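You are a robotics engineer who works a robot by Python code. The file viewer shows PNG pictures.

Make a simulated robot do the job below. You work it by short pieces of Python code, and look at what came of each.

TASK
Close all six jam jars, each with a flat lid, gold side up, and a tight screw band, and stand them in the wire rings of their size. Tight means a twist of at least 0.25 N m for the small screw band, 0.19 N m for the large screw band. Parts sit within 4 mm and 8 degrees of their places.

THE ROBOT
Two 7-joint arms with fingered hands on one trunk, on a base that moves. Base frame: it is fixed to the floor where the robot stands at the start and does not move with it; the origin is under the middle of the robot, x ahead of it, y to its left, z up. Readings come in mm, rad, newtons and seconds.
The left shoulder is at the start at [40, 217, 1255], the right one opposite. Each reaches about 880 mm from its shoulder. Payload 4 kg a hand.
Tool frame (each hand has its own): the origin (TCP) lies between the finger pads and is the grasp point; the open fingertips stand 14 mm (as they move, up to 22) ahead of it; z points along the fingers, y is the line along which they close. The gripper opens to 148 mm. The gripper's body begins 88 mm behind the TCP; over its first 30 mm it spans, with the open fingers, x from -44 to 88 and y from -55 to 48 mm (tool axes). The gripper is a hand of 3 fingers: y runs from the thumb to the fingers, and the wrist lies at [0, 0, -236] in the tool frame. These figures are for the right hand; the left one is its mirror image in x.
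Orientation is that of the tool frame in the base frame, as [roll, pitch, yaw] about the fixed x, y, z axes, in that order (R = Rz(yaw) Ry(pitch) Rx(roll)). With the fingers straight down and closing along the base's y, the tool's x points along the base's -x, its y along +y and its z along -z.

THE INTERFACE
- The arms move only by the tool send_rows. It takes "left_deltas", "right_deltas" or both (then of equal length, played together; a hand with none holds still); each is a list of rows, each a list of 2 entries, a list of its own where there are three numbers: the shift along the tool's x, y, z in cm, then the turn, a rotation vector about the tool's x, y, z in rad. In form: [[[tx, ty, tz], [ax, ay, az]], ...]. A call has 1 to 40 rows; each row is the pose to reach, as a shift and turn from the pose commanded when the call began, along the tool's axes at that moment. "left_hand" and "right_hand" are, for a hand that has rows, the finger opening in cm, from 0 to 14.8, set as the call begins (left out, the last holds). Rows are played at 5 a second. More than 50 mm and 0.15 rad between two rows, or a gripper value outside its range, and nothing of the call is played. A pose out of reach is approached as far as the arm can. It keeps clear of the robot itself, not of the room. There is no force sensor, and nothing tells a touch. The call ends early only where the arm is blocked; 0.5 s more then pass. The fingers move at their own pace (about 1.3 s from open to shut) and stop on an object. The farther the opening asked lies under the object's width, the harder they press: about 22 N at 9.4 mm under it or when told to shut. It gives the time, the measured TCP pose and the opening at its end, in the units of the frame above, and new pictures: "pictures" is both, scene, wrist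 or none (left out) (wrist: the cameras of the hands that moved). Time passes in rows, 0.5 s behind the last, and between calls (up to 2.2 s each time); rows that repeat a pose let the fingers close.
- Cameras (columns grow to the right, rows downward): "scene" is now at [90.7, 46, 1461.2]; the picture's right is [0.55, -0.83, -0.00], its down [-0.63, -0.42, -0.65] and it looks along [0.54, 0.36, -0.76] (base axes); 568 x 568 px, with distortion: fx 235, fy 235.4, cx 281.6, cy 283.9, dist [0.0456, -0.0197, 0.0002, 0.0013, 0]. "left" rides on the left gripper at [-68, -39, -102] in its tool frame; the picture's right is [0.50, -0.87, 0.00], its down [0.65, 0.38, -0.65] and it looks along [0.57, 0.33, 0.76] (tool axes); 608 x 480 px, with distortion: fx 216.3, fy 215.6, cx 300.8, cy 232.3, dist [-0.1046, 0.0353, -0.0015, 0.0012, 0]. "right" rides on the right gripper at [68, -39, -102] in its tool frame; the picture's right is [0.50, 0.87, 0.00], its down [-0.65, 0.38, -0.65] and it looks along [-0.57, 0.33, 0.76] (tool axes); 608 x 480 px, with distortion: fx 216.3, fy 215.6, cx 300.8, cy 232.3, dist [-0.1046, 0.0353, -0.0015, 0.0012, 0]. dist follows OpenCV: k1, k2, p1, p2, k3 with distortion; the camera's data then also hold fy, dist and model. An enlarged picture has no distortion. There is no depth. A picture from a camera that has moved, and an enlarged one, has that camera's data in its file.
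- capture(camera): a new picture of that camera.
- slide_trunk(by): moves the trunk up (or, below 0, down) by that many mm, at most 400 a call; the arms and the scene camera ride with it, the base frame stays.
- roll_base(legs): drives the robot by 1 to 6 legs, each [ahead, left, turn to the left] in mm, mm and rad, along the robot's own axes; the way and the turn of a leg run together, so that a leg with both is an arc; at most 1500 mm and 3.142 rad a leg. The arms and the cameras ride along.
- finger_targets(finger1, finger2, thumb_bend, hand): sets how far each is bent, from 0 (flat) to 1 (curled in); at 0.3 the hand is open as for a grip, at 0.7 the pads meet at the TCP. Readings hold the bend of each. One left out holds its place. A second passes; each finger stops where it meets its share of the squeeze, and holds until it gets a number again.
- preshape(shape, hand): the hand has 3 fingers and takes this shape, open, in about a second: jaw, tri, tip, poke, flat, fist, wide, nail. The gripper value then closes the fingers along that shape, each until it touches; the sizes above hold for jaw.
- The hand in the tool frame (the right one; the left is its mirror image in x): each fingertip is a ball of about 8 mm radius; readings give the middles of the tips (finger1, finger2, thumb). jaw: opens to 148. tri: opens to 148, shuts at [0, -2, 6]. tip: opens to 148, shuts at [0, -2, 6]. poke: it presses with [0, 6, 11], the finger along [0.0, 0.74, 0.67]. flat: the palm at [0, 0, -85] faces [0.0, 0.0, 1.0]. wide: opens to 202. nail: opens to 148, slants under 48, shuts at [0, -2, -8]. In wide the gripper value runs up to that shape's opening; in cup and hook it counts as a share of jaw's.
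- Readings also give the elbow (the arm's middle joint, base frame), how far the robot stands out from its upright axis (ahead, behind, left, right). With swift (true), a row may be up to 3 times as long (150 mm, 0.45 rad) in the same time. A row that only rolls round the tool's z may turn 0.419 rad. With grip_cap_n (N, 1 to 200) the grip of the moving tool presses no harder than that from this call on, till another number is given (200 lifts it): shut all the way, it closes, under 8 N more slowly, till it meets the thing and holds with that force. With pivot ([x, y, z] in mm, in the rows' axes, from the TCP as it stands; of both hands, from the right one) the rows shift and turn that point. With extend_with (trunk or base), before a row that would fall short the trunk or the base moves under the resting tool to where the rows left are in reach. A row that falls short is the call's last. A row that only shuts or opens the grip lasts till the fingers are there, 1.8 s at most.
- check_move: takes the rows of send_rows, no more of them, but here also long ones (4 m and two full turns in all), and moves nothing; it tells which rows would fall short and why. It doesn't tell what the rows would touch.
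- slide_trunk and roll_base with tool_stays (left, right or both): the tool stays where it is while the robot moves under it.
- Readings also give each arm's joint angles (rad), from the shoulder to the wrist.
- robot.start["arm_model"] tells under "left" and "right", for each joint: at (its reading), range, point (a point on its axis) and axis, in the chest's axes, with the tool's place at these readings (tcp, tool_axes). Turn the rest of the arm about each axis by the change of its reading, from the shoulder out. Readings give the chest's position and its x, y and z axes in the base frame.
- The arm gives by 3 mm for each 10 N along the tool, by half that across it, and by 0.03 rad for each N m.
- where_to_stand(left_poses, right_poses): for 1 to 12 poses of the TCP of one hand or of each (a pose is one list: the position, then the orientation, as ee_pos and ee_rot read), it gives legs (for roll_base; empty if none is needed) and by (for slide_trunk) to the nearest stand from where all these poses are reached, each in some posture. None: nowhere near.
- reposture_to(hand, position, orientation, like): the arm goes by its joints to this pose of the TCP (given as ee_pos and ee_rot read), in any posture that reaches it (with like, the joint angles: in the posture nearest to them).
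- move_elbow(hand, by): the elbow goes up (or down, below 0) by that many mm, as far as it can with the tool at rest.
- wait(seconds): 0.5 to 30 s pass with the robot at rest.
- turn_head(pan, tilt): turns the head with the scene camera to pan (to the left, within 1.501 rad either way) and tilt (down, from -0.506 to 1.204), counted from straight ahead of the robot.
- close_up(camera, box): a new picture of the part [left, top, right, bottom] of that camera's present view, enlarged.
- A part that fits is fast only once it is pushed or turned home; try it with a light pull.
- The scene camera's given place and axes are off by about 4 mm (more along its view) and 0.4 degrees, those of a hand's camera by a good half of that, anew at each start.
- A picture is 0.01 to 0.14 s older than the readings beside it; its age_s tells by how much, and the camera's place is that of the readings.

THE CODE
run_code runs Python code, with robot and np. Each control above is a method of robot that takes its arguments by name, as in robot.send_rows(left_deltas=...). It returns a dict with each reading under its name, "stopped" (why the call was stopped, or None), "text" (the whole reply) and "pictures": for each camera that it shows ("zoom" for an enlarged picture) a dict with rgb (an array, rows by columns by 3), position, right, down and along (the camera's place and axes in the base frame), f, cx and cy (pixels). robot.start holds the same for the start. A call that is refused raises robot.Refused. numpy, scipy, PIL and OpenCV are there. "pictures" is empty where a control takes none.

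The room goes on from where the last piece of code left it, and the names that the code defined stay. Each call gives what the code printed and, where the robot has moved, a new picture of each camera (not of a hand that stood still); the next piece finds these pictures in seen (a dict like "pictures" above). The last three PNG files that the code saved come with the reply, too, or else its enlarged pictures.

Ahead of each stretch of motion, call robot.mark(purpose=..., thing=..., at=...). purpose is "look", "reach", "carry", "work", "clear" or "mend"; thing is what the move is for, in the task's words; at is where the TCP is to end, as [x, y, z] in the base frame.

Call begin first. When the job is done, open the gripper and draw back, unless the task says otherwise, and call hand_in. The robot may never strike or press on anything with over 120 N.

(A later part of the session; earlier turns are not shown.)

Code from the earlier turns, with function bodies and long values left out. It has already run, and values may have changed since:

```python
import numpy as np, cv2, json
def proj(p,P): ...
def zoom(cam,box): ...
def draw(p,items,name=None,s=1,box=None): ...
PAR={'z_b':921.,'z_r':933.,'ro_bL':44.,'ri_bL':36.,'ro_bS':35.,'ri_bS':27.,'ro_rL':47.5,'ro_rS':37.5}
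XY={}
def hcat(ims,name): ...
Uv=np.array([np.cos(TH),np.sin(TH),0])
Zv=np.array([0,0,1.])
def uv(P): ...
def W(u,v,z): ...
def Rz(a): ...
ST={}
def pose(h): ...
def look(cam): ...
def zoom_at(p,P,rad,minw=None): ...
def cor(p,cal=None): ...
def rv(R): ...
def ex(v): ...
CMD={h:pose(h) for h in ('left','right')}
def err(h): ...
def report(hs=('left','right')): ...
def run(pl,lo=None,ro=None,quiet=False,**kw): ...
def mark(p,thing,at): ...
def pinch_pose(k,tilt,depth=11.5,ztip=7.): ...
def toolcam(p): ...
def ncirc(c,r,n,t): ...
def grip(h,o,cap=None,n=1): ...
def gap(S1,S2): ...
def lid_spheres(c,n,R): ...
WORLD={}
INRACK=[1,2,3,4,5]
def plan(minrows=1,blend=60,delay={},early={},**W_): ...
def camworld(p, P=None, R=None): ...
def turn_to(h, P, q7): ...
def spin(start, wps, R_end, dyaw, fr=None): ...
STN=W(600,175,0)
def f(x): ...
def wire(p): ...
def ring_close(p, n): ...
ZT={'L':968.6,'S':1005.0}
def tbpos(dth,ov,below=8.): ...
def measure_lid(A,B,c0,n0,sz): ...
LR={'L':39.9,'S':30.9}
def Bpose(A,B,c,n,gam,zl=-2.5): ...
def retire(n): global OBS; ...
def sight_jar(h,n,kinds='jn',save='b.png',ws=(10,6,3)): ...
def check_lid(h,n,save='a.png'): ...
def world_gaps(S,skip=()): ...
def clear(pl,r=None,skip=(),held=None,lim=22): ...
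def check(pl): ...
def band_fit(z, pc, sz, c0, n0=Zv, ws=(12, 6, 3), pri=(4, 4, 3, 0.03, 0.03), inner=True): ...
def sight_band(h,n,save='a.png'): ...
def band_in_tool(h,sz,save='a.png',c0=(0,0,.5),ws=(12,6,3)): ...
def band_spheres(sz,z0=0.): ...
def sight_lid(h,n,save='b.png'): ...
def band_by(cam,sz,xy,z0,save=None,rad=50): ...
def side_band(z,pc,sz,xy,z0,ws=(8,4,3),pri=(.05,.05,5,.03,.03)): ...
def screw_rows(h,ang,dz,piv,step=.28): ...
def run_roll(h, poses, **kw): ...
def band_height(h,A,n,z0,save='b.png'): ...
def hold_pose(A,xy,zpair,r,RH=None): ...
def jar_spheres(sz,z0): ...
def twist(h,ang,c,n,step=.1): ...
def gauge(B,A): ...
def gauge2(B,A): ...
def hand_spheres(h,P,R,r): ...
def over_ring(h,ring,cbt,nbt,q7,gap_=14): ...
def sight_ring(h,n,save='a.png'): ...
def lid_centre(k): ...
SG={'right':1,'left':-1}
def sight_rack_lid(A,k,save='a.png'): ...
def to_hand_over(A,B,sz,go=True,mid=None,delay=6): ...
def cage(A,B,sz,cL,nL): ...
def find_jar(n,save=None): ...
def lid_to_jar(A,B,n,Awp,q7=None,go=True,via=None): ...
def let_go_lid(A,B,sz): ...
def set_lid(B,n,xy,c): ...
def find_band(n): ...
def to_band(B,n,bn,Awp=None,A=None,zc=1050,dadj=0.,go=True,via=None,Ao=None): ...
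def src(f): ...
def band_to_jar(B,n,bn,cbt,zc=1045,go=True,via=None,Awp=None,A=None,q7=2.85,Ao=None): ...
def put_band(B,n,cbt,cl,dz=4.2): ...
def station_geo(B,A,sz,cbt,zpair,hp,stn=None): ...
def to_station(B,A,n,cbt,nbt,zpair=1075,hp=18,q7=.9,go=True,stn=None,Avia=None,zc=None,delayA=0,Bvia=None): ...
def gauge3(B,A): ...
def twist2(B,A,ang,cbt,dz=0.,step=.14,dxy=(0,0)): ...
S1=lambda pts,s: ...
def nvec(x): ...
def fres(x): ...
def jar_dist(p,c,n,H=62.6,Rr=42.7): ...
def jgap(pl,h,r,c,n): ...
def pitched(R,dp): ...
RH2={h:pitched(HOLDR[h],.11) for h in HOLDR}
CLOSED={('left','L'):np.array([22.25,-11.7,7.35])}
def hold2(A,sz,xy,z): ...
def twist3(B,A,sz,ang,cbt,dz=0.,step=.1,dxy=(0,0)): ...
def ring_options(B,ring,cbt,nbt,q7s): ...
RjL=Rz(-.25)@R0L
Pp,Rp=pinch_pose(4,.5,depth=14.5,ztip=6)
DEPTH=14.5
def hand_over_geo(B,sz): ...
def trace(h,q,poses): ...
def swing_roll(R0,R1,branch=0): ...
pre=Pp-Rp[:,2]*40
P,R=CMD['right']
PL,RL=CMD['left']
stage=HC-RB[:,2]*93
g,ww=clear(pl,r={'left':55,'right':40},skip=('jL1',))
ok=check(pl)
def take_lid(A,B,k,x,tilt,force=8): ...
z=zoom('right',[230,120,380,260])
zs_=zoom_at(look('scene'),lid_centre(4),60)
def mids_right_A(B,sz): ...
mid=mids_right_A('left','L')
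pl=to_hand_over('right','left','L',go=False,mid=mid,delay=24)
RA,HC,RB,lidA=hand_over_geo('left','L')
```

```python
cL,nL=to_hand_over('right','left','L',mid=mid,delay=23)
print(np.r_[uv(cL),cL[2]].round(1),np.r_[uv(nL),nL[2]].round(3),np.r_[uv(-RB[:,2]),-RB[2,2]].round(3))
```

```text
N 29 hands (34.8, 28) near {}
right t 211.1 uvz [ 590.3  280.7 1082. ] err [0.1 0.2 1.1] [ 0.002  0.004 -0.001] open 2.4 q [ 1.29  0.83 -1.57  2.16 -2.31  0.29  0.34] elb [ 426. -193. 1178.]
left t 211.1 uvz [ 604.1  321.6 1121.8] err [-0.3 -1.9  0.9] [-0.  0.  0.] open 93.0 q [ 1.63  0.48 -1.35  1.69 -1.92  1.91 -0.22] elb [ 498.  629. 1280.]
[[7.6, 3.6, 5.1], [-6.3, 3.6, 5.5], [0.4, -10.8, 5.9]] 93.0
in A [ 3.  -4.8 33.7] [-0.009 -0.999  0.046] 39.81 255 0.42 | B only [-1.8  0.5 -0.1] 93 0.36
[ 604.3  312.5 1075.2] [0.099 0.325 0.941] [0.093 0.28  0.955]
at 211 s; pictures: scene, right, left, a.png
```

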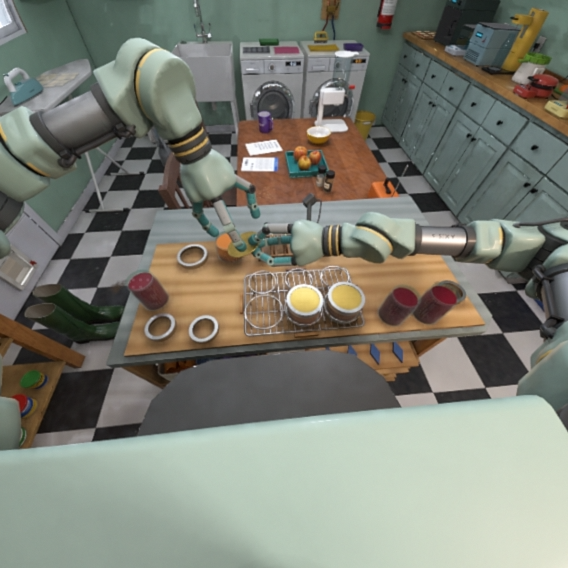

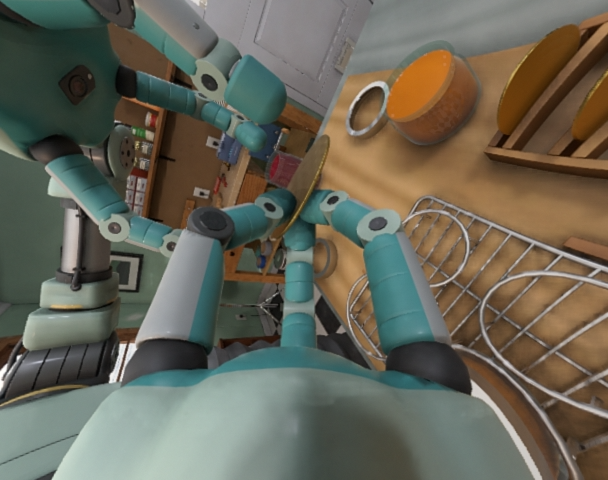

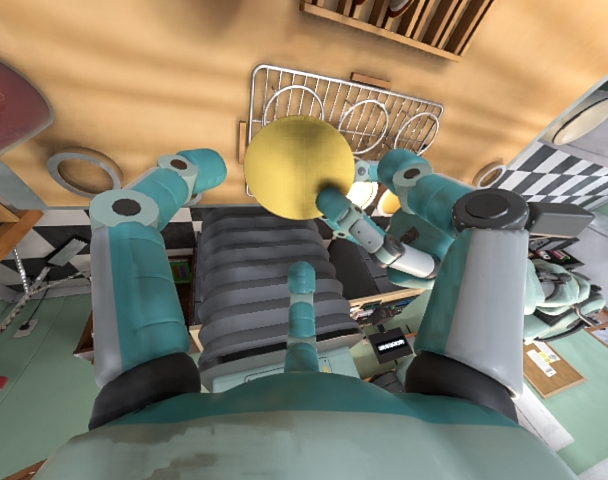

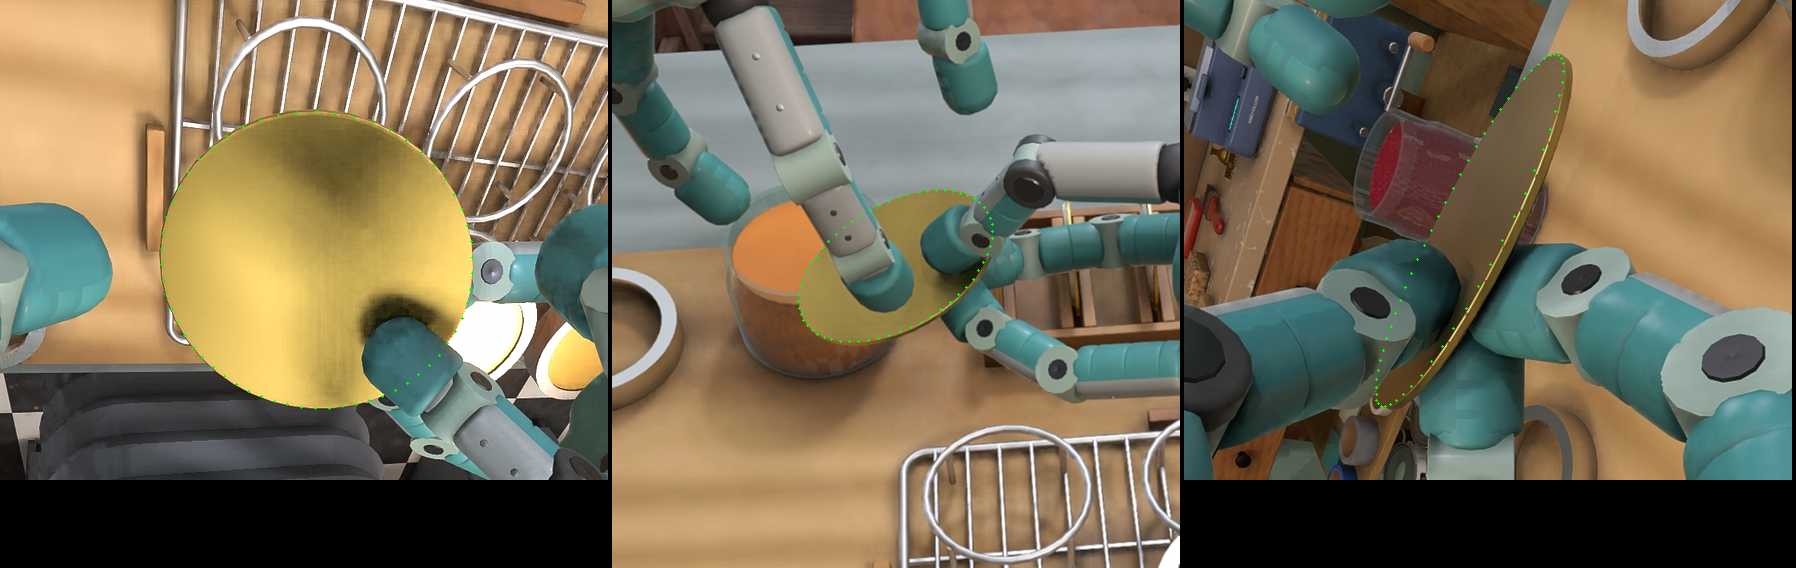

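```python
c,n=cage('right','left','L',cL,nL)
print(ST['right_fingertips'],ST['right_opening'])
z=zoom_at(look('scene'),cL,70);draw(z,[],'b.png')
```

```text
N 5 hands (14.4, 4) near {}
lid in tool [-1.3  1.1 -2.5] [ 0.005  0.008 -1.   ] 39.9 92 0.38
left t 213.6 open 73.5 [[-38.5, 22.4, 6.0], [37.7, 22.3, 6.0], [-0.3, -44.9, 5.5]] [0.5, 0.5, 0.5]
lid in tool [-1.2  0.8 -3. ] [ 0.016 -0.003 -1.   ] 39.9 87 0.33
[[7.6, 3.6, 5.1], [-6.3, 3.6, 5.5], [0.4, -10.8, 5.9]] 2.4
at 214 s; pictures: scene, left, a.png, b.png
```

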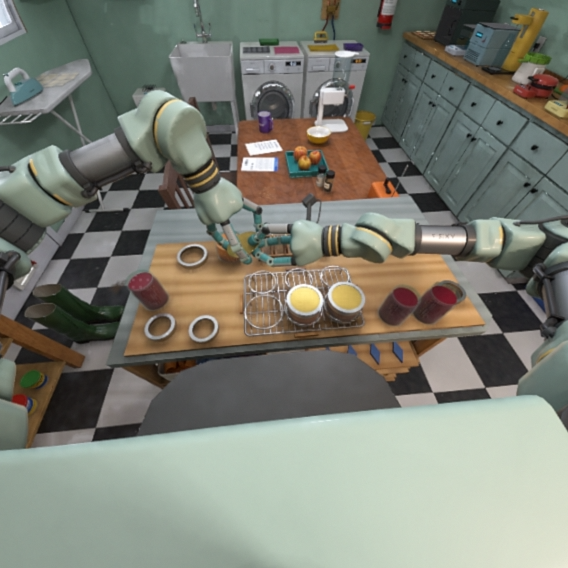

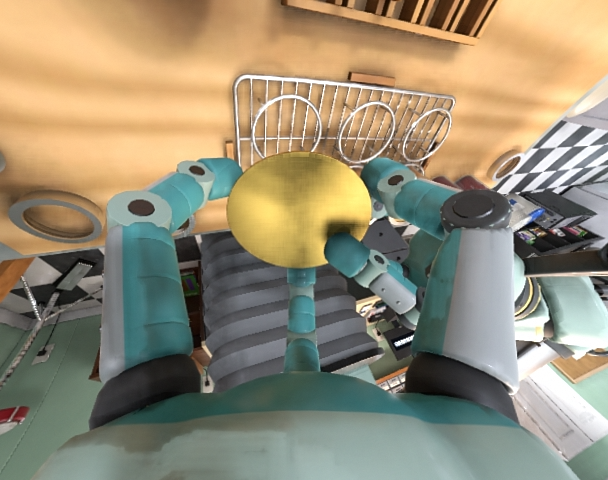

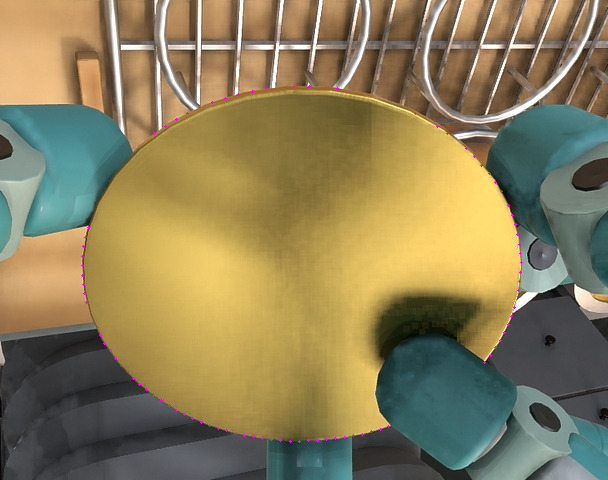

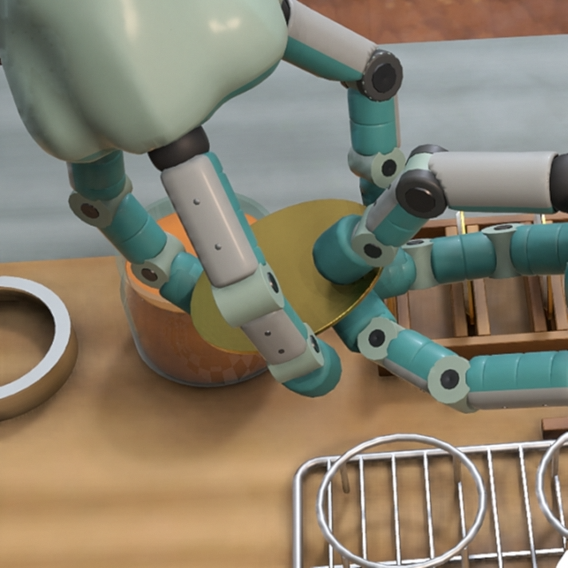

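```python
c,n=let_go_lid('right','left','L')
CLOSED['left','L']=np.array([22.2,-12.6,6.3]);CLOSED['right','L']=CLOSED['left','L']*[-1,1,1]
print(hold_pose('right',STN[:2],1100,58.5,RH2['right'])[2])
STL=W(600,305,0)
PAh,RAh=hold2('right','L',STL[:2],1100);WAITR=(PAh-RAh[:,2]*135,RAh)
print(uv(WAITR[0]),WAITR[0][2],rv(RAh@CMD['right'][1].T))
pl=lid_to_jar('right','left','jL1',[WAITR],go=False)
```

```text
right t 214.8 open 21.8 [[16.6, 8.6, 6.2], [-16.5, 9.6, 5.2], [0.7, -18.2, 5.7]] [0.65, 0.64, 0.64]
lid in tool [-1.1  1.6 -3. ] [ 0.014 -0.017 -1.   ] 39.9 86 0.34
[1 2]
[554.94082925 168.7948175 ] 1105.9253177966298 [ 0.07949623  1.01172881 -0.26928046]
N 23 hands (1.0, 1) near {'l:jL1': (19.6, 22)}
dy 2.178106929119987
at 215 s; pictures: scene, right, a.png
```

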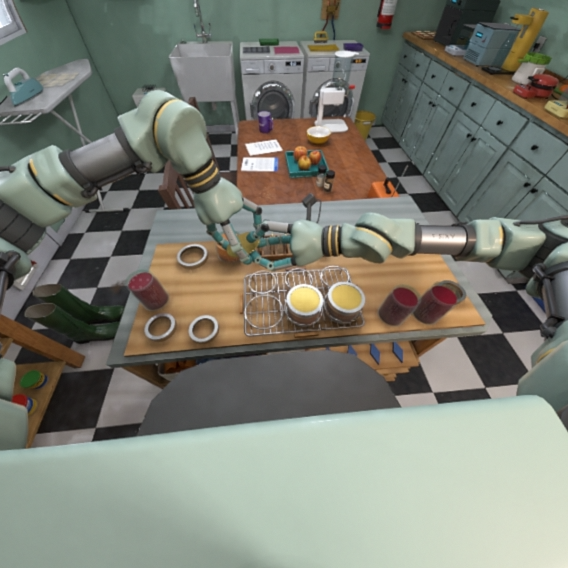

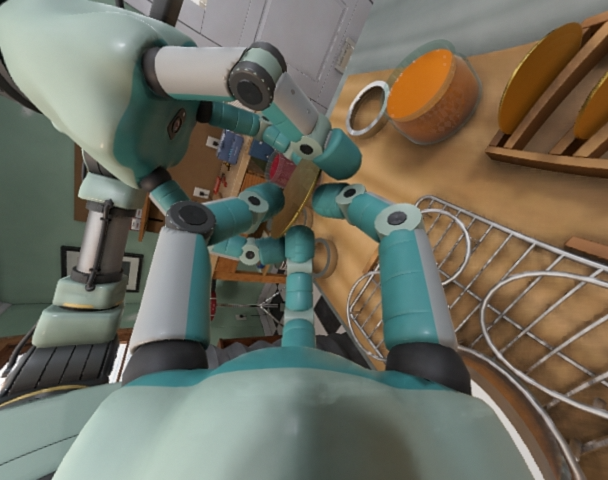

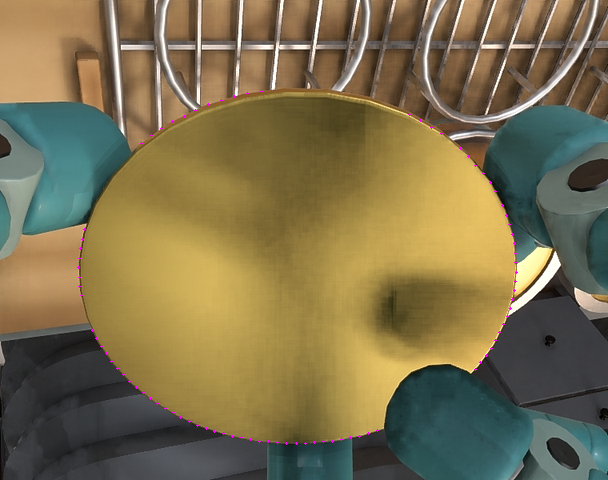

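```python
gs=[round(gap(hand_spheres('left',*pl['left'][i],45),hand_spheres('right',*pl['right'][i],19)),1) for i in range(len(pl['left']))];print(gs);assert min(gs)>3
xy,c=lid_to_jar('right','left','jL1',[WAITR])
```

```text
[7.0, 9.8, 14.1, 19.5, 29.3, 33.5, 37.8, 39.6, 45.0, 53.3, 64.2, 77.2, 92.1, 108.1, 124.2, 141.1, 158.3, 168.5, 175.5, 183.4, 190.6, 194.3, 196.1]
N 23 hands (1.0, 1) near {'l:jL1': (19.6, 22)}
dy 2.178106929119987
left t 220.0 uvz [ 734.   369.6 1003.2] err [-0.6 -0.8  0.6] [-0.003  0.004 -0.003] open 73.1 q [ 1.45  0.27 -1.35  1.13 -2.46  2.08  1.37] elb [ 522.  553. 1216.]
right t 220.0 uvz [ 553.7  168.8 1106.7] err [-1.3 -0.   0.8] [ 0.008  0.005 -0.001] open 22.2 q [ 1.88  1.09 -2.33  2.25 -2.05 -0.3   1.44] elb [ 351. -262. 1290.]
lid in tool [-0.8  1.7 -3.1] [ 0.025 -0.016 -1.   ] 39.91 102 0.37
jar [735.2 372.3] shift [0.6 1.8] from hand [0.6 1.8] 100 of 118
jar - lid [1.8 3.2]
at 220 s; pictures: scene, right, left, a.png, b.png
```

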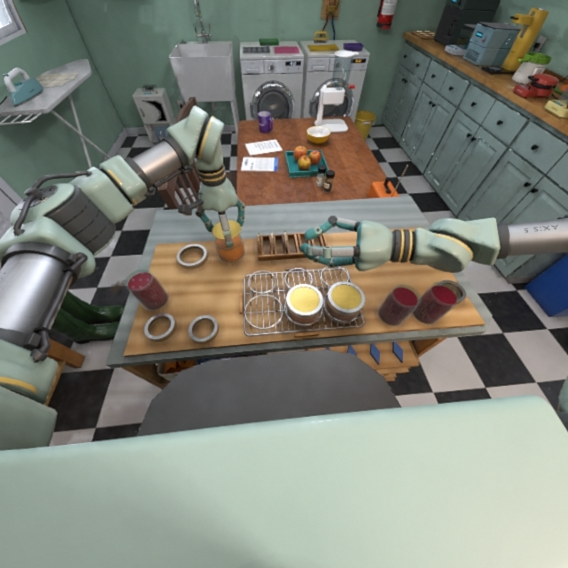

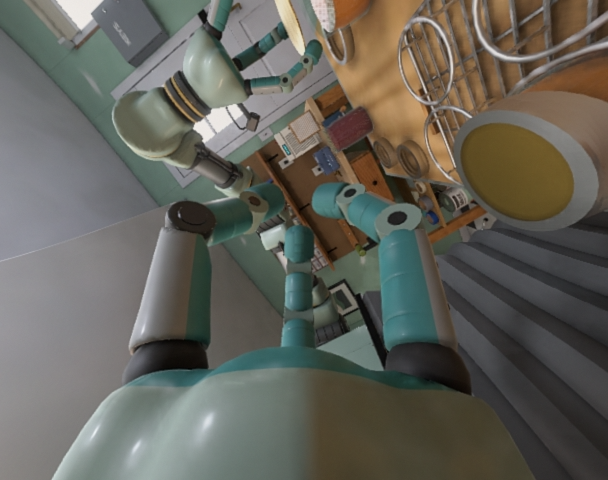

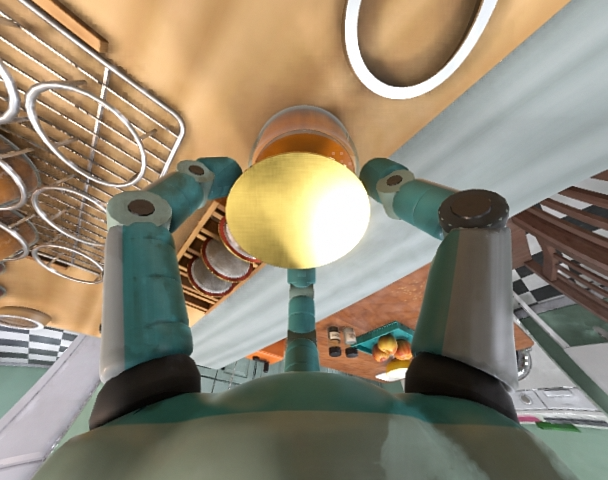

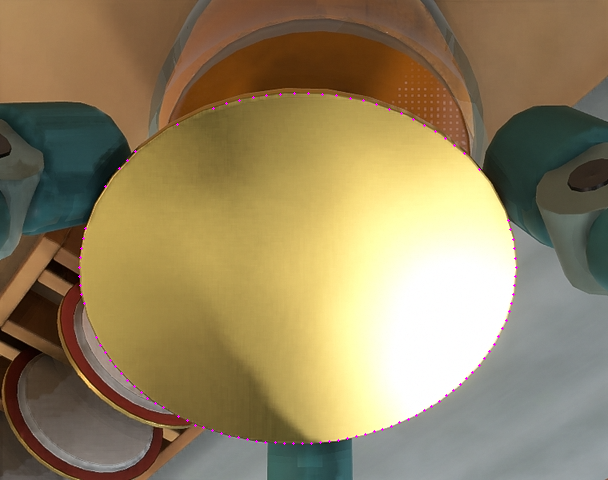

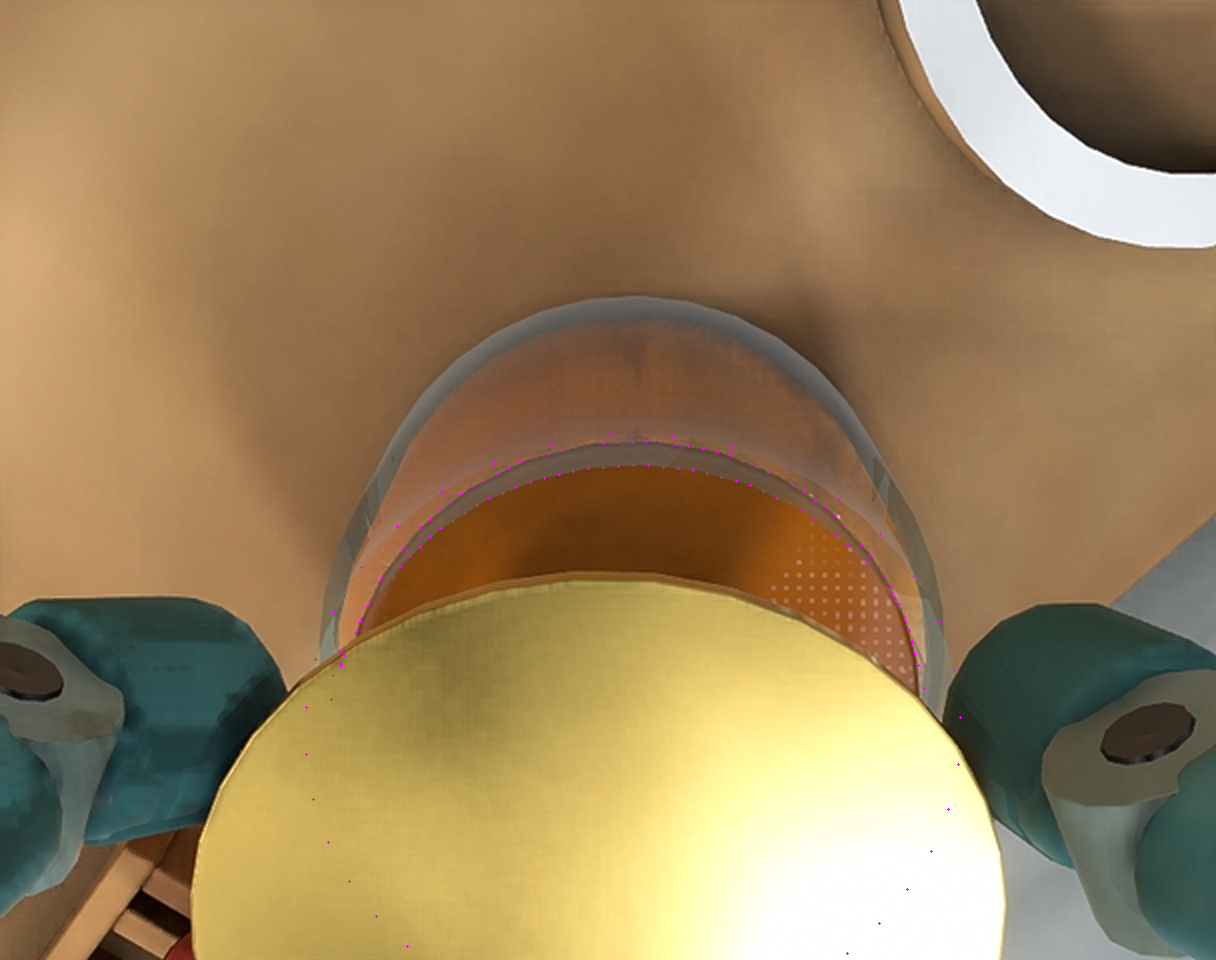

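```python
print('jar in tool when gripped',(RjL.T@W(1.8,0,0)).round(1),' lid in tool',c.round(1))
z=zoom('left',[215,125,385,280]);pc=camworld(z);P,R=CMD['left']
T=P+np.array(ST['left_fingertips'])@R.T
its=[]
for tp in T:
    d=tp-pc['position'];d/=np.linalg.norm(d);its.append(proj(pc,ncirc(tp,8,d,np.arange(24)/24*6.283)))
z2=zoom('left',[190,120,420,320]);pc2=camworld(z2)
its=[proj(pc2,ncirc(tp,8,(tp-pc2['position'])/np.linalg.norm(tp-pc2['position']),np.arange(24)/24*6.283)) for tp in T]
draw(z2,its,'a.png',s=2);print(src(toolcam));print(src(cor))
```

```text
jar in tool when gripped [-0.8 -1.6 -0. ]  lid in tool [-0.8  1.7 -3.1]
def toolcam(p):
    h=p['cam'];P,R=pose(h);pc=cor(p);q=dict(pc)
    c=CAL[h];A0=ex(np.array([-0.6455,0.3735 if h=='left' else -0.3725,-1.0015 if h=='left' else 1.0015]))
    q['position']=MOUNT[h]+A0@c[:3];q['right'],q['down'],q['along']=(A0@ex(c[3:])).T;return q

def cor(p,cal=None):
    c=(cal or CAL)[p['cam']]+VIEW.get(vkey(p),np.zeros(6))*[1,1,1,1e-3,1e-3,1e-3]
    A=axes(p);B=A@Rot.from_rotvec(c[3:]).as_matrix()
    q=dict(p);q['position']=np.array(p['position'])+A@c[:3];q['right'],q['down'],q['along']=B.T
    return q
at 220 s; pictures: a.png
```

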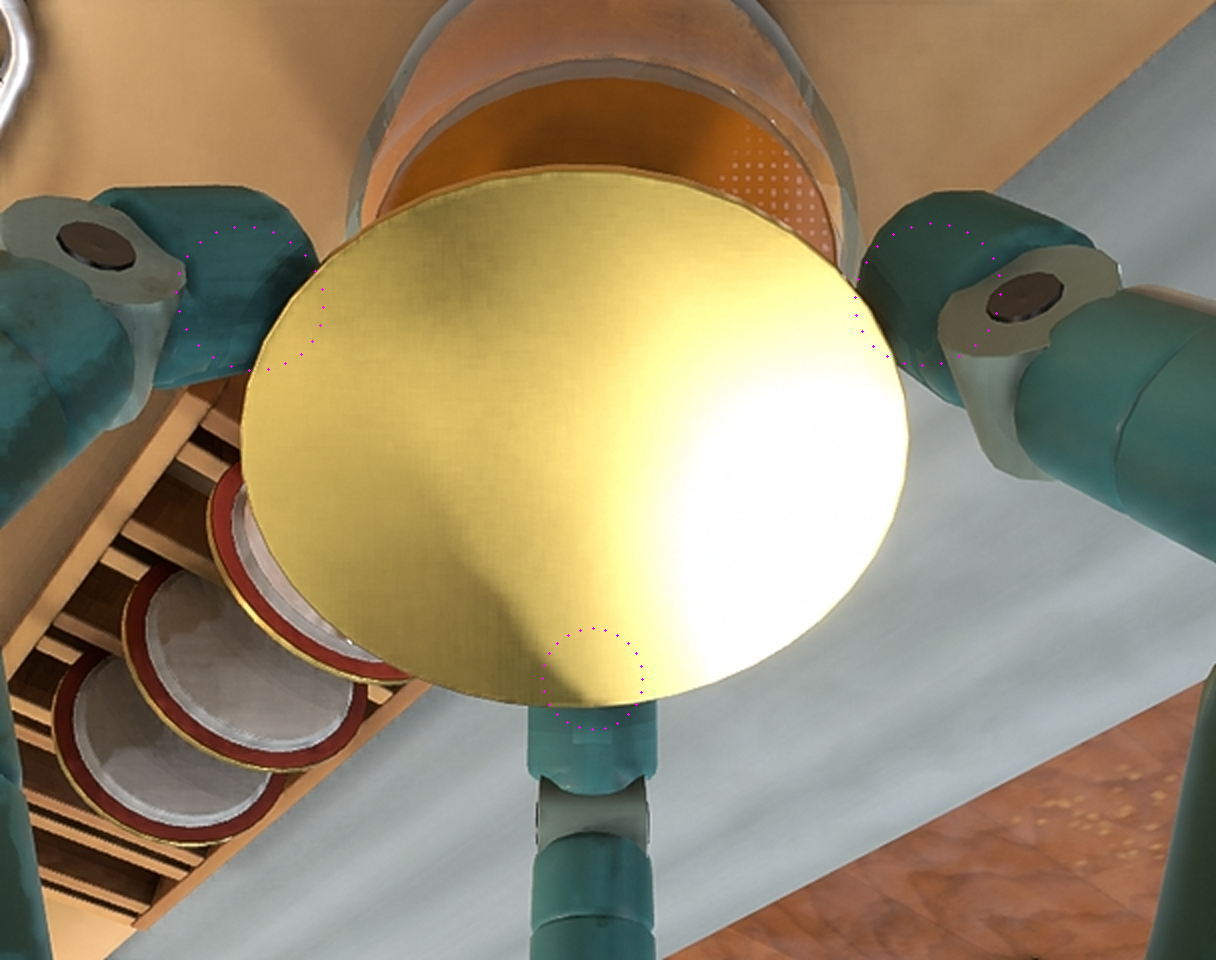

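```python
cl,nl=set_lid('left','jL1',xy,c);report(['left'])
find_band('bL1')
```

```text
left t 223.3 open 89.4 [[-46.3, 25.8, 6.2], [46.5, 26.6, 6.4], [0.5, -51.7, 6.4]] [0.46, 0.46, 0.46]
hand [734.9 371.6] 2.0 [ 0.009 -0.013  1.   ] 106 | scene [736.  370.7] 0.9 [0.013 0.004 1.   ] 103 | jar [735.2 372.3]
left t 223.3 uvz [736.4 373.3 977.1] err [0.7 0.4 0. ] [-0.003  0.004 -0.003] open 89.4 q [ 1.4   0.27 -1.35  1.12 -2.47  2.03  1.38] elb [ 518.  555. 1201.]
bL1 by scene shift [ 0.1 -0.2] 211
at 223 s; pictures: scene, left, a.png
```

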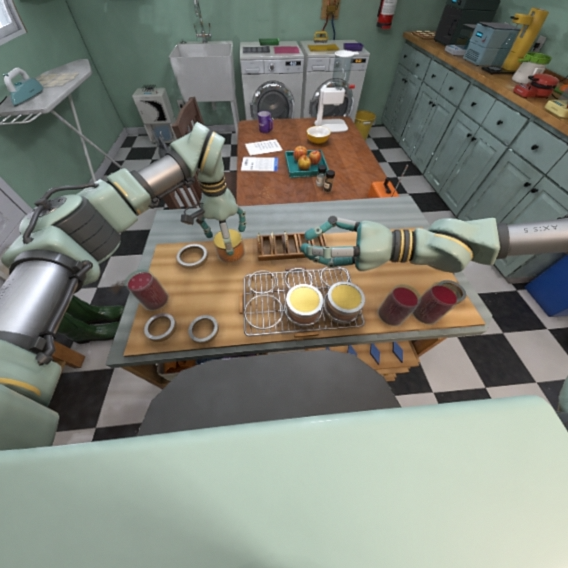

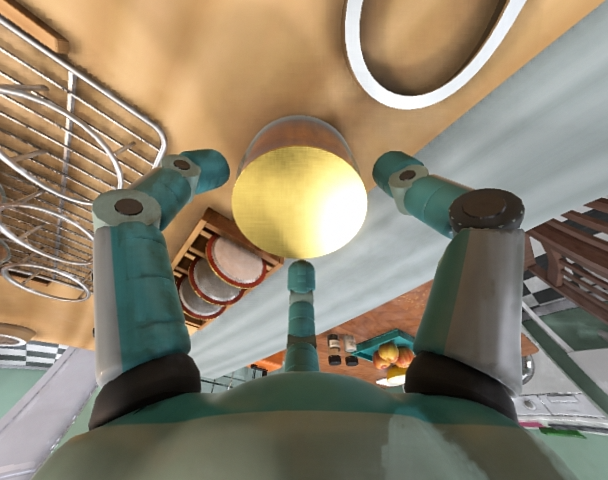

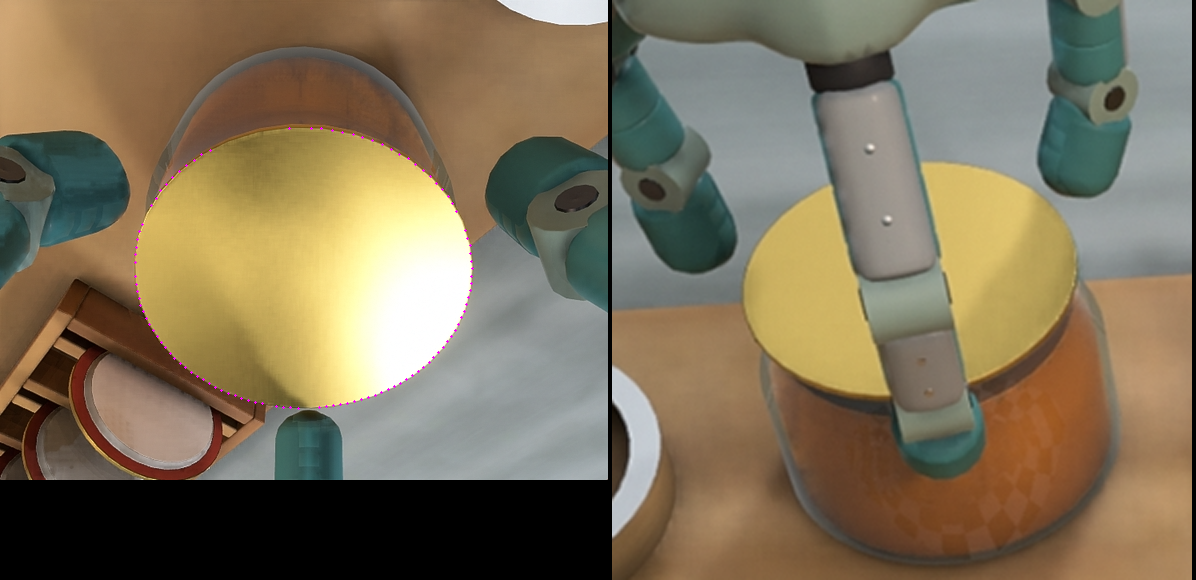

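```python
for dadj in (0,-.3,-.6):
    pl=to_band('left','jL1','bL1',zc=1015,dadj=dadj,go=False)
```

```text
N 16 hands (200.6, 0) near {'l:jL1': (-2.4, 15), 'l:bL1': (21.3, 15)}
N 3 hands (246.9, 0) near {'l:jL1': (-5.2, 2)}
dy 1.4801117970254467
N 14 hands (200.6, 0) near {'l:jL1': (2.7, 13), 'l:bL1': (21.3, 13)}
N 3 hands (264.8, 0) near {'l:jL1': (0.5, 2)}
dy 1.1801117970254467
N 12 hands (200.6, 0) near {'l:jL1': (7.6, 0), 'l:bL1': (21.3, 11)}
N 3 hands (285.6, 0) near {'l:jL1': (15.2, 2)}
dy 0.8801117970254467
at 223 s; pictures: scene
```

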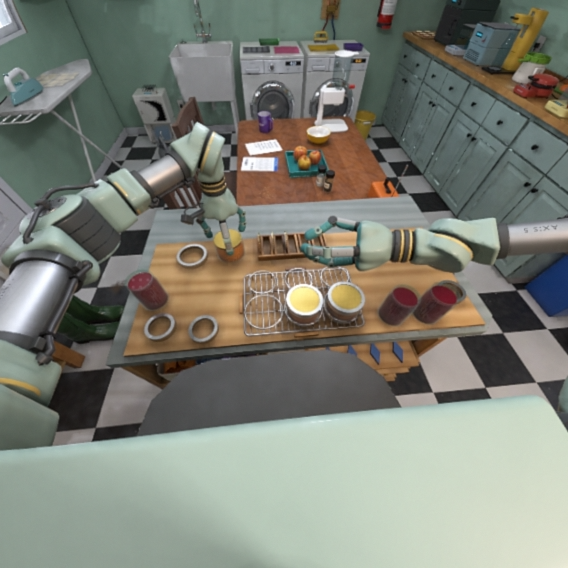

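```python
cb,ne=to_band('left','jL1','bL1',zc=1015,dadj=-.7)
assert ne>100 and np.linalg.norm(cb[:2]-XY['bL1'])<5
R=CMD['left'][1];Pg=np.r_[cb[:2],PAR['z_b']-.4]-R@np.array([-.4,-1.2,0])
mark('reach','large screw band',Pg);run(plan(left=[(Pg,R,14)]))
grip('left',0,12)
cbt,nbt=band_in_tool('left','L',save='b.png')
```

```text
N 11 hands (200.7, 0) near {'l:jL1': (7.7, 0), 'l:bL1': (21.3, 10)}
N 3 hands (286.0, 0) near {'l:jL1': (21.1, 2)}
dy 0.7801117970254468
left t 226.0 uvz [723.2 485.5 956.8] err [-1.3  0.7 -0.1] [0.002 0.003 0.003] open 97.4 q [ 1.32  0.51 -1.3   1.25 -2.49  2.01  2.06] elb [ 485.  639. 1182.]
band [725.4 485.1] 926.0 shift [0.9 0.3] 178
left t 227.1 uvz [726.3 484.  925.3] err [-0.  -0.2  0.8] [0.002 0.003 0.002] open 97.4 q [ 1.27  0.5  -1.29  1.21 -2.5   1.95  2.06] elb [ 487.  636. 1166.]
left t 228.6 open 81.3 [[-41.7, 24.7, 5.5], [42.3, 24.0, 6.5], [-0.2, -48.8, 5.6]] [0.48, 0.48, 0.48]
band in tool [-0.4 -0.7 -0.2] [-0.002 -0.008 -1.   ] 198
at 229 s; pictures: scene, left, a.png, b.png
```

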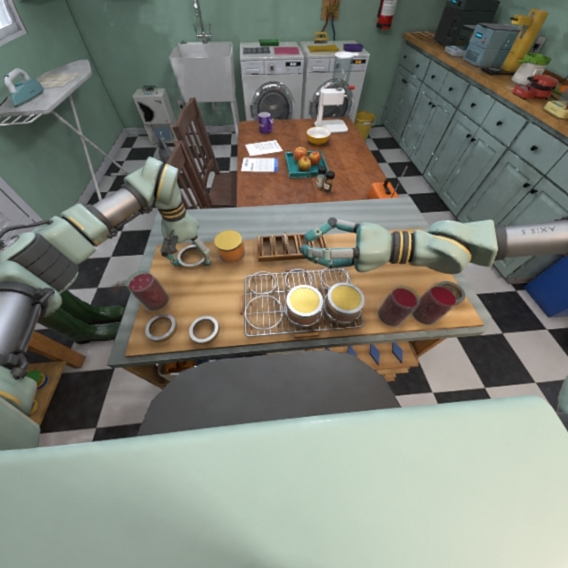

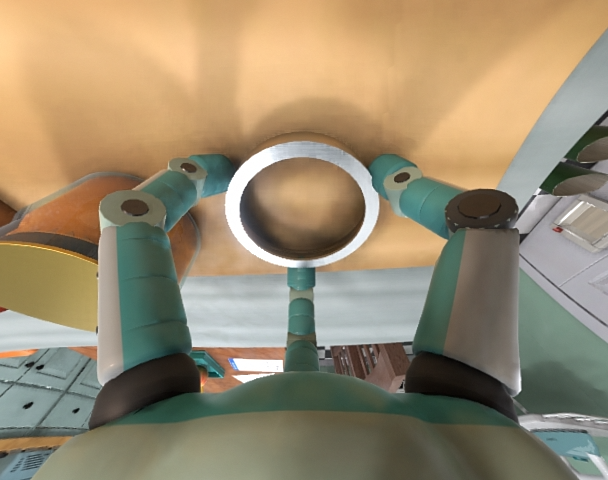

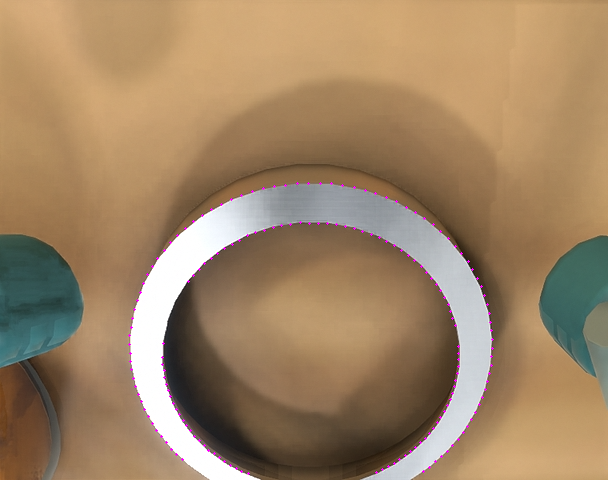

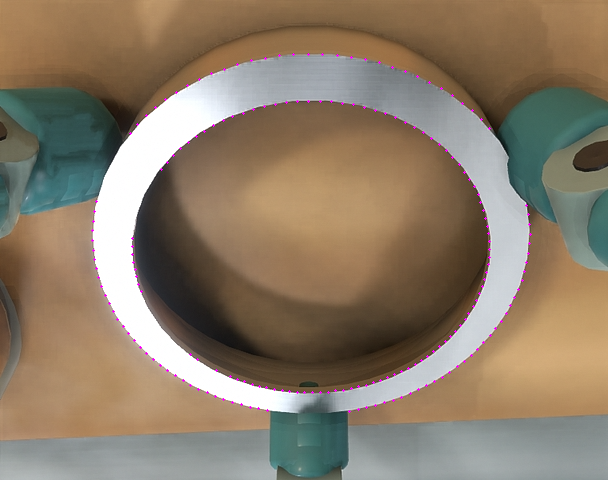

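```python
def band_to_jar(B,n,bn,cbt,zc=1045,go=True,via=None,Awp=None,A=None,q7=2.85,Ao=None,f0=.1,lift=30):
    sz=n[1];thing=('large' if sz=='L' else 'small')+' screw band';WORLD.pop(bn,None)
    P,R=CMD[B];hov=np.r_[XY[n],ZT[sz]+33];Re,dy=turn_to(B,hov,-q7*SG[B]);Rf=Rz(dy)@Re;hov=hov-Rf@(cbt*[1,1,0])
    d=(hov-P)*[1,1,0];L=np.linalg.norm(d);d/=L;zc=max(zc,hov[2]+12)
    wp=[(P+Zv*lift,22),(P*[1,1,0]+Zv*zc+d*min(25,.1*L),)]+(via or [])+[(hov*[1,1,0]+Zv*zc-d*min(20,.1*L),),(hov,24)]
    n_=len(wp);fr=[0,f0]+list(np.linspace(f0,.95,n_-2)[1:])+[1]
    kw={B:spin(CMD[B],wp,Re,dy,fr=fr)}
    if Awp:kw[A]=Awp
    pl=plan(**kw,blend=45)
    g,ww=clear(pl,held={B:band_spheres(sz,cbt[2])},skip=('board',));ok=check(pl);print('dy',dy)
    if not go:return pl
    assert ok and g>10 and min([v[0] for v in ww.values()]+[99])>3.5
    mark('carry',thing,hov);run(pl,**({A[0]+'o':Ao} if Ao else {}))
    cbt,nbt=band_in_tool(B,sz,c0=cbt);cl,ne=sight_lid(B,n);P,R=CMD[B]
    print('lid - band',uv(cl-(P+R@cbt)).round(1));return cbt,nbt,cl
cbt,nbt,cl=band_to_jar('left','jL1','bL1',cbt,zc=1018,f0=.15)
```

```text
N 10 hands (142.4, 9) near {'l:jL1': (15.9, 9)}
dy 0.7242226285238393
left t 231.1 uvz [ 735.   372.1 1001.6] err [-1.  -0.3  0. ] [ 0.003 -0.002 -0.002] open 81.2 q [ 1.4   0.26 -1.26  1.12 -2.59  2.15  2.82] elb [ 519.  555. 1204.]
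band in tool [-0.5 -0.7  0.1] [-0.005 -0.009 -1.   ] 156
lid [734.3 371.4] 0.9 shift [-0.9 -0.9] 80
lid - band [-0.9 -0.8]
at 231 s; pictures: scene, left, a.png, b.png
```

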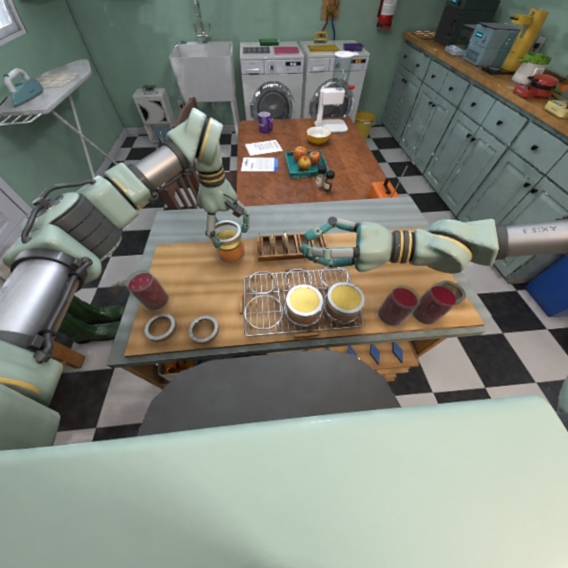

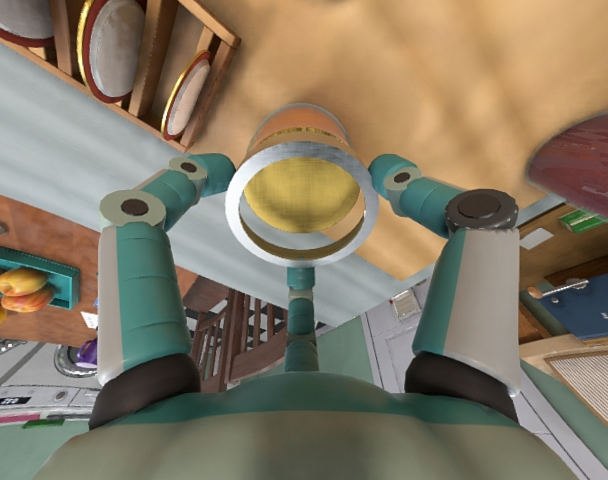

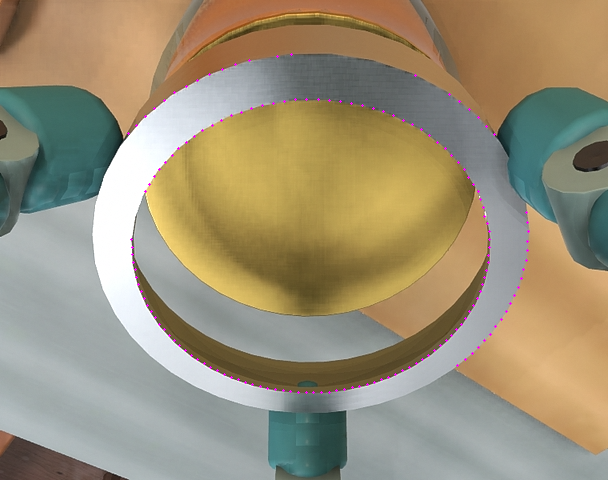

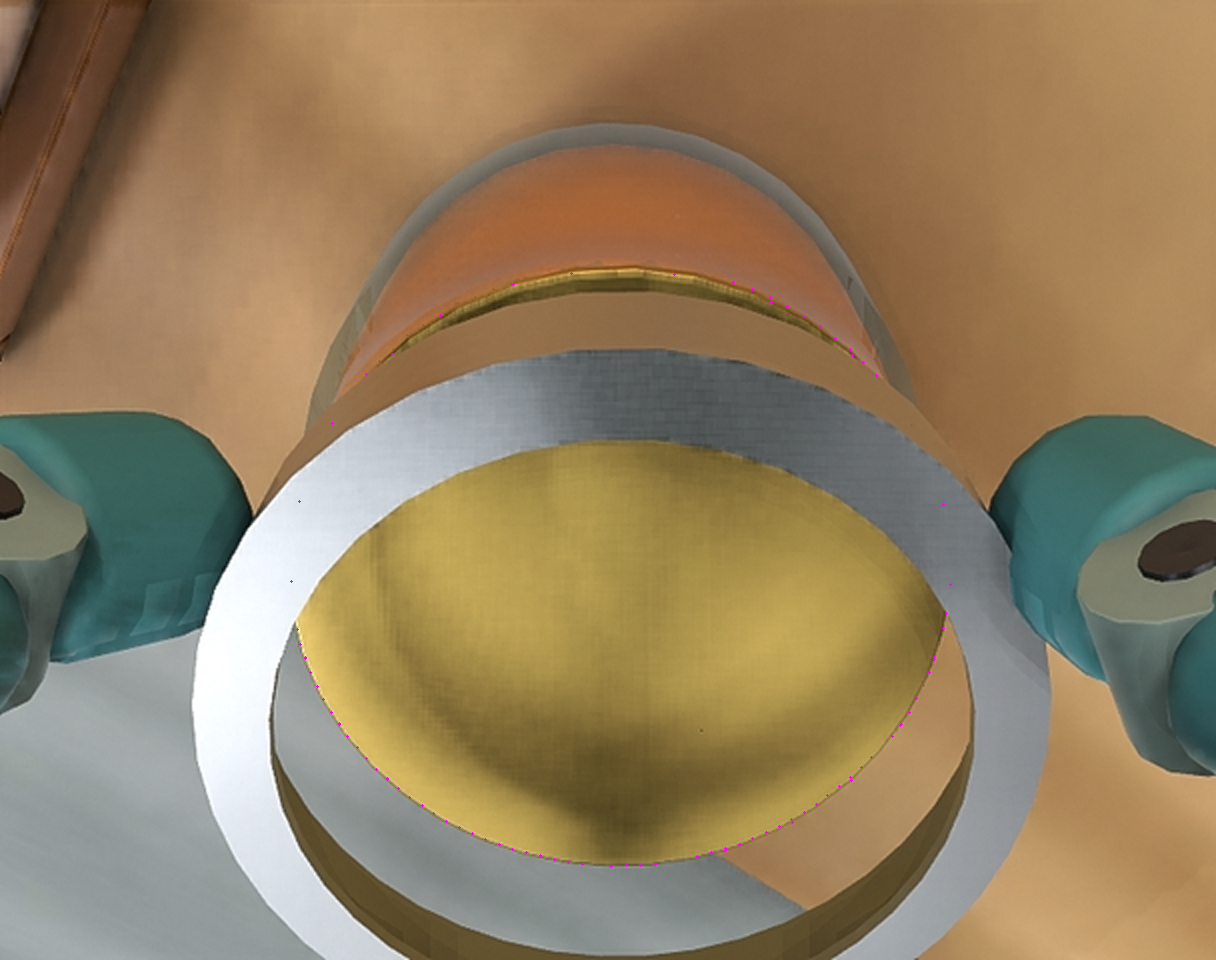

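```python
cbt,nbt=put_band('left','jL1',cbt,cl,dz=3.8)
base={h:err(h)[1].copy() for h in CMD};basep={h:err(h)[0].copy() for h in CMD};tips0=np.array(ST['left_fingertips'])
print('band top above rim',(pose('left')[0][2]-cbt[2]-ZT['L']).round(1))
zb=zoom_at(look('scene'),np.r_[XY['jL1'],945],62);draw(zb,[],'b.png')
```

```text
left t 232.7 uvz [734.5 370.9 977. ] err [-0.6 -0.7  4.6] [ 0.    -0.004 -0.004] open 80.4 q [ 1.35  0.26 -1.25  1.12 -2.6   2.1   2.84] elb [ 520.  551. 1188.]
band in tool [-0.6 -0.2 -0.7] [-0.002  0.003 -1.   ] 171
band top above rim 9.1
at 233 s; pictures: scene, left, a.png, b.png
```

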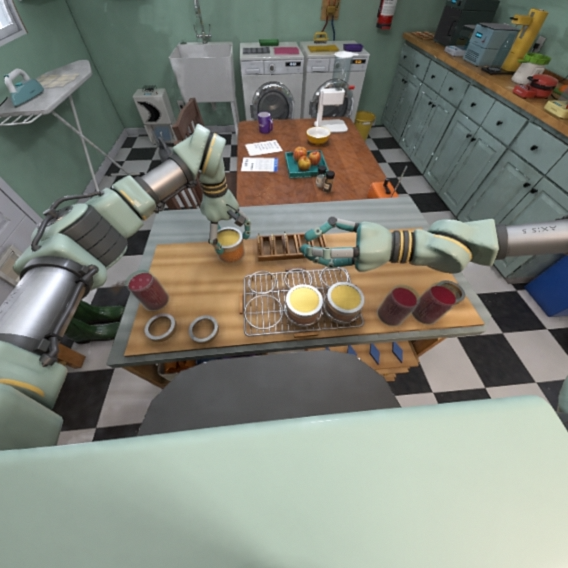

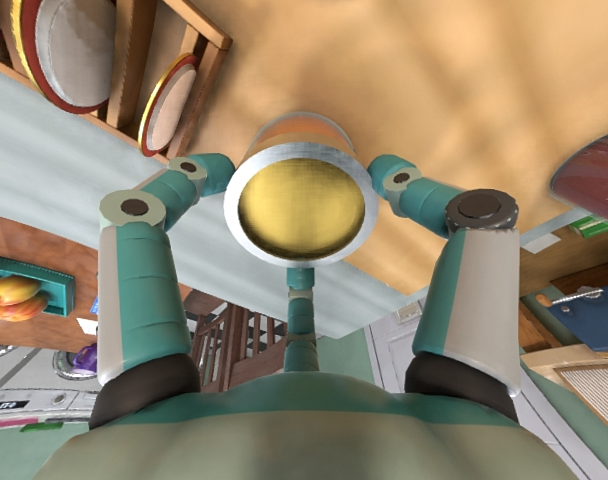

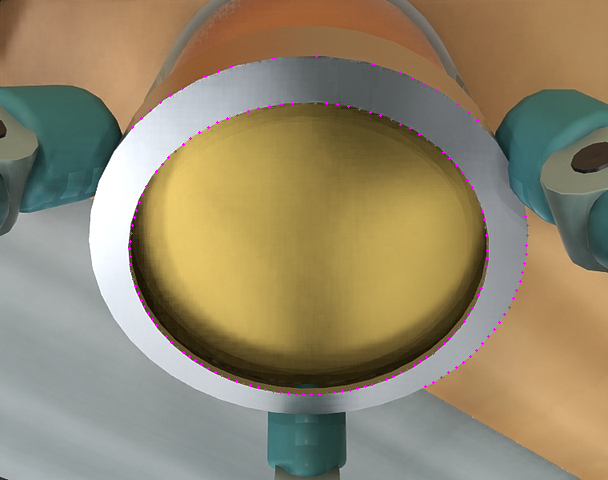

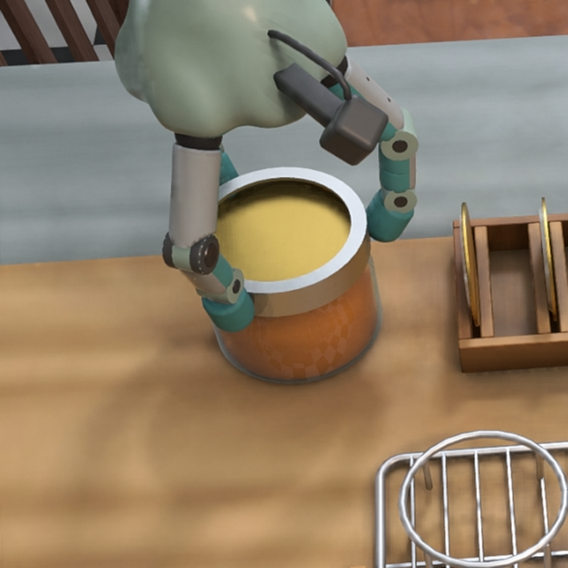

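```python
def defl(h):
    T=np.array(ST[h+'_fingertips'])[:2,:2];sg=1 if h=='right' else -1;a=np.arctan2(T[:,1],T[:,0]);a0=np.array([np.arctan2(.5,sg*.866),np.arctan2(.5,-sg*.866)])
    return (-(a-a0)*np.linalg.norm(T,axis=1)).round(1)
def gaugeB(B):
    ax=CMD[B][1][:,2];tb=-(err(B)[1]-base[B])@ax/.03
    print('t',ST['time'],'twist by wrist %.2f N m'%tb,'finger lag mm',defl(B),'give',np.r_[uv(err(B)[0]),err(B)[0][2]].round(1),'q7',ST[B+'_joint angles'][6],'open',ST[B+'_opening']);return tb,defl(B).mean()
ps=screw_rows('left',5.65,-4.3,cbt*[1,1,0])
mark('work','large screw band',ps['left'][-1][0]);run_roll('left',ps['left']);gaugeB('left')
cbt,nbt=band_in_tool('left','L',c0=cbt);print('band top above rim',(pose('left')[0][2]-cbt[2]-ZT['L']).round(1))
za=zoom_at(look('scene'),np.r_[XY['jL1'],945],62);hcat([zb['rgb'],za['rgb']],'b.png')
```

```text
left t 237.6 uvz [734.7 370.8 971.8] err [-0.  -0.9  3.7] [-0.002  0.     0.001] open 79.8 q [ 1.65  0.25 -1.9   1.11 -1.83  1.57 -2.54] elb [ 525.  549. 1271.]
t 237.6 twist by wrist 0.19 N m finger lag mm [-0.7 -1.9] give [-0.  -0.9  3.7] q7 -2.541 open 79.8
band in tool [-0.6 -0.3 -1.2] [-0.006 -0.002 -1.   ] 189
band top above rim 4.4
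at 238 s; pictures: scene, left, a.png, b.png
```

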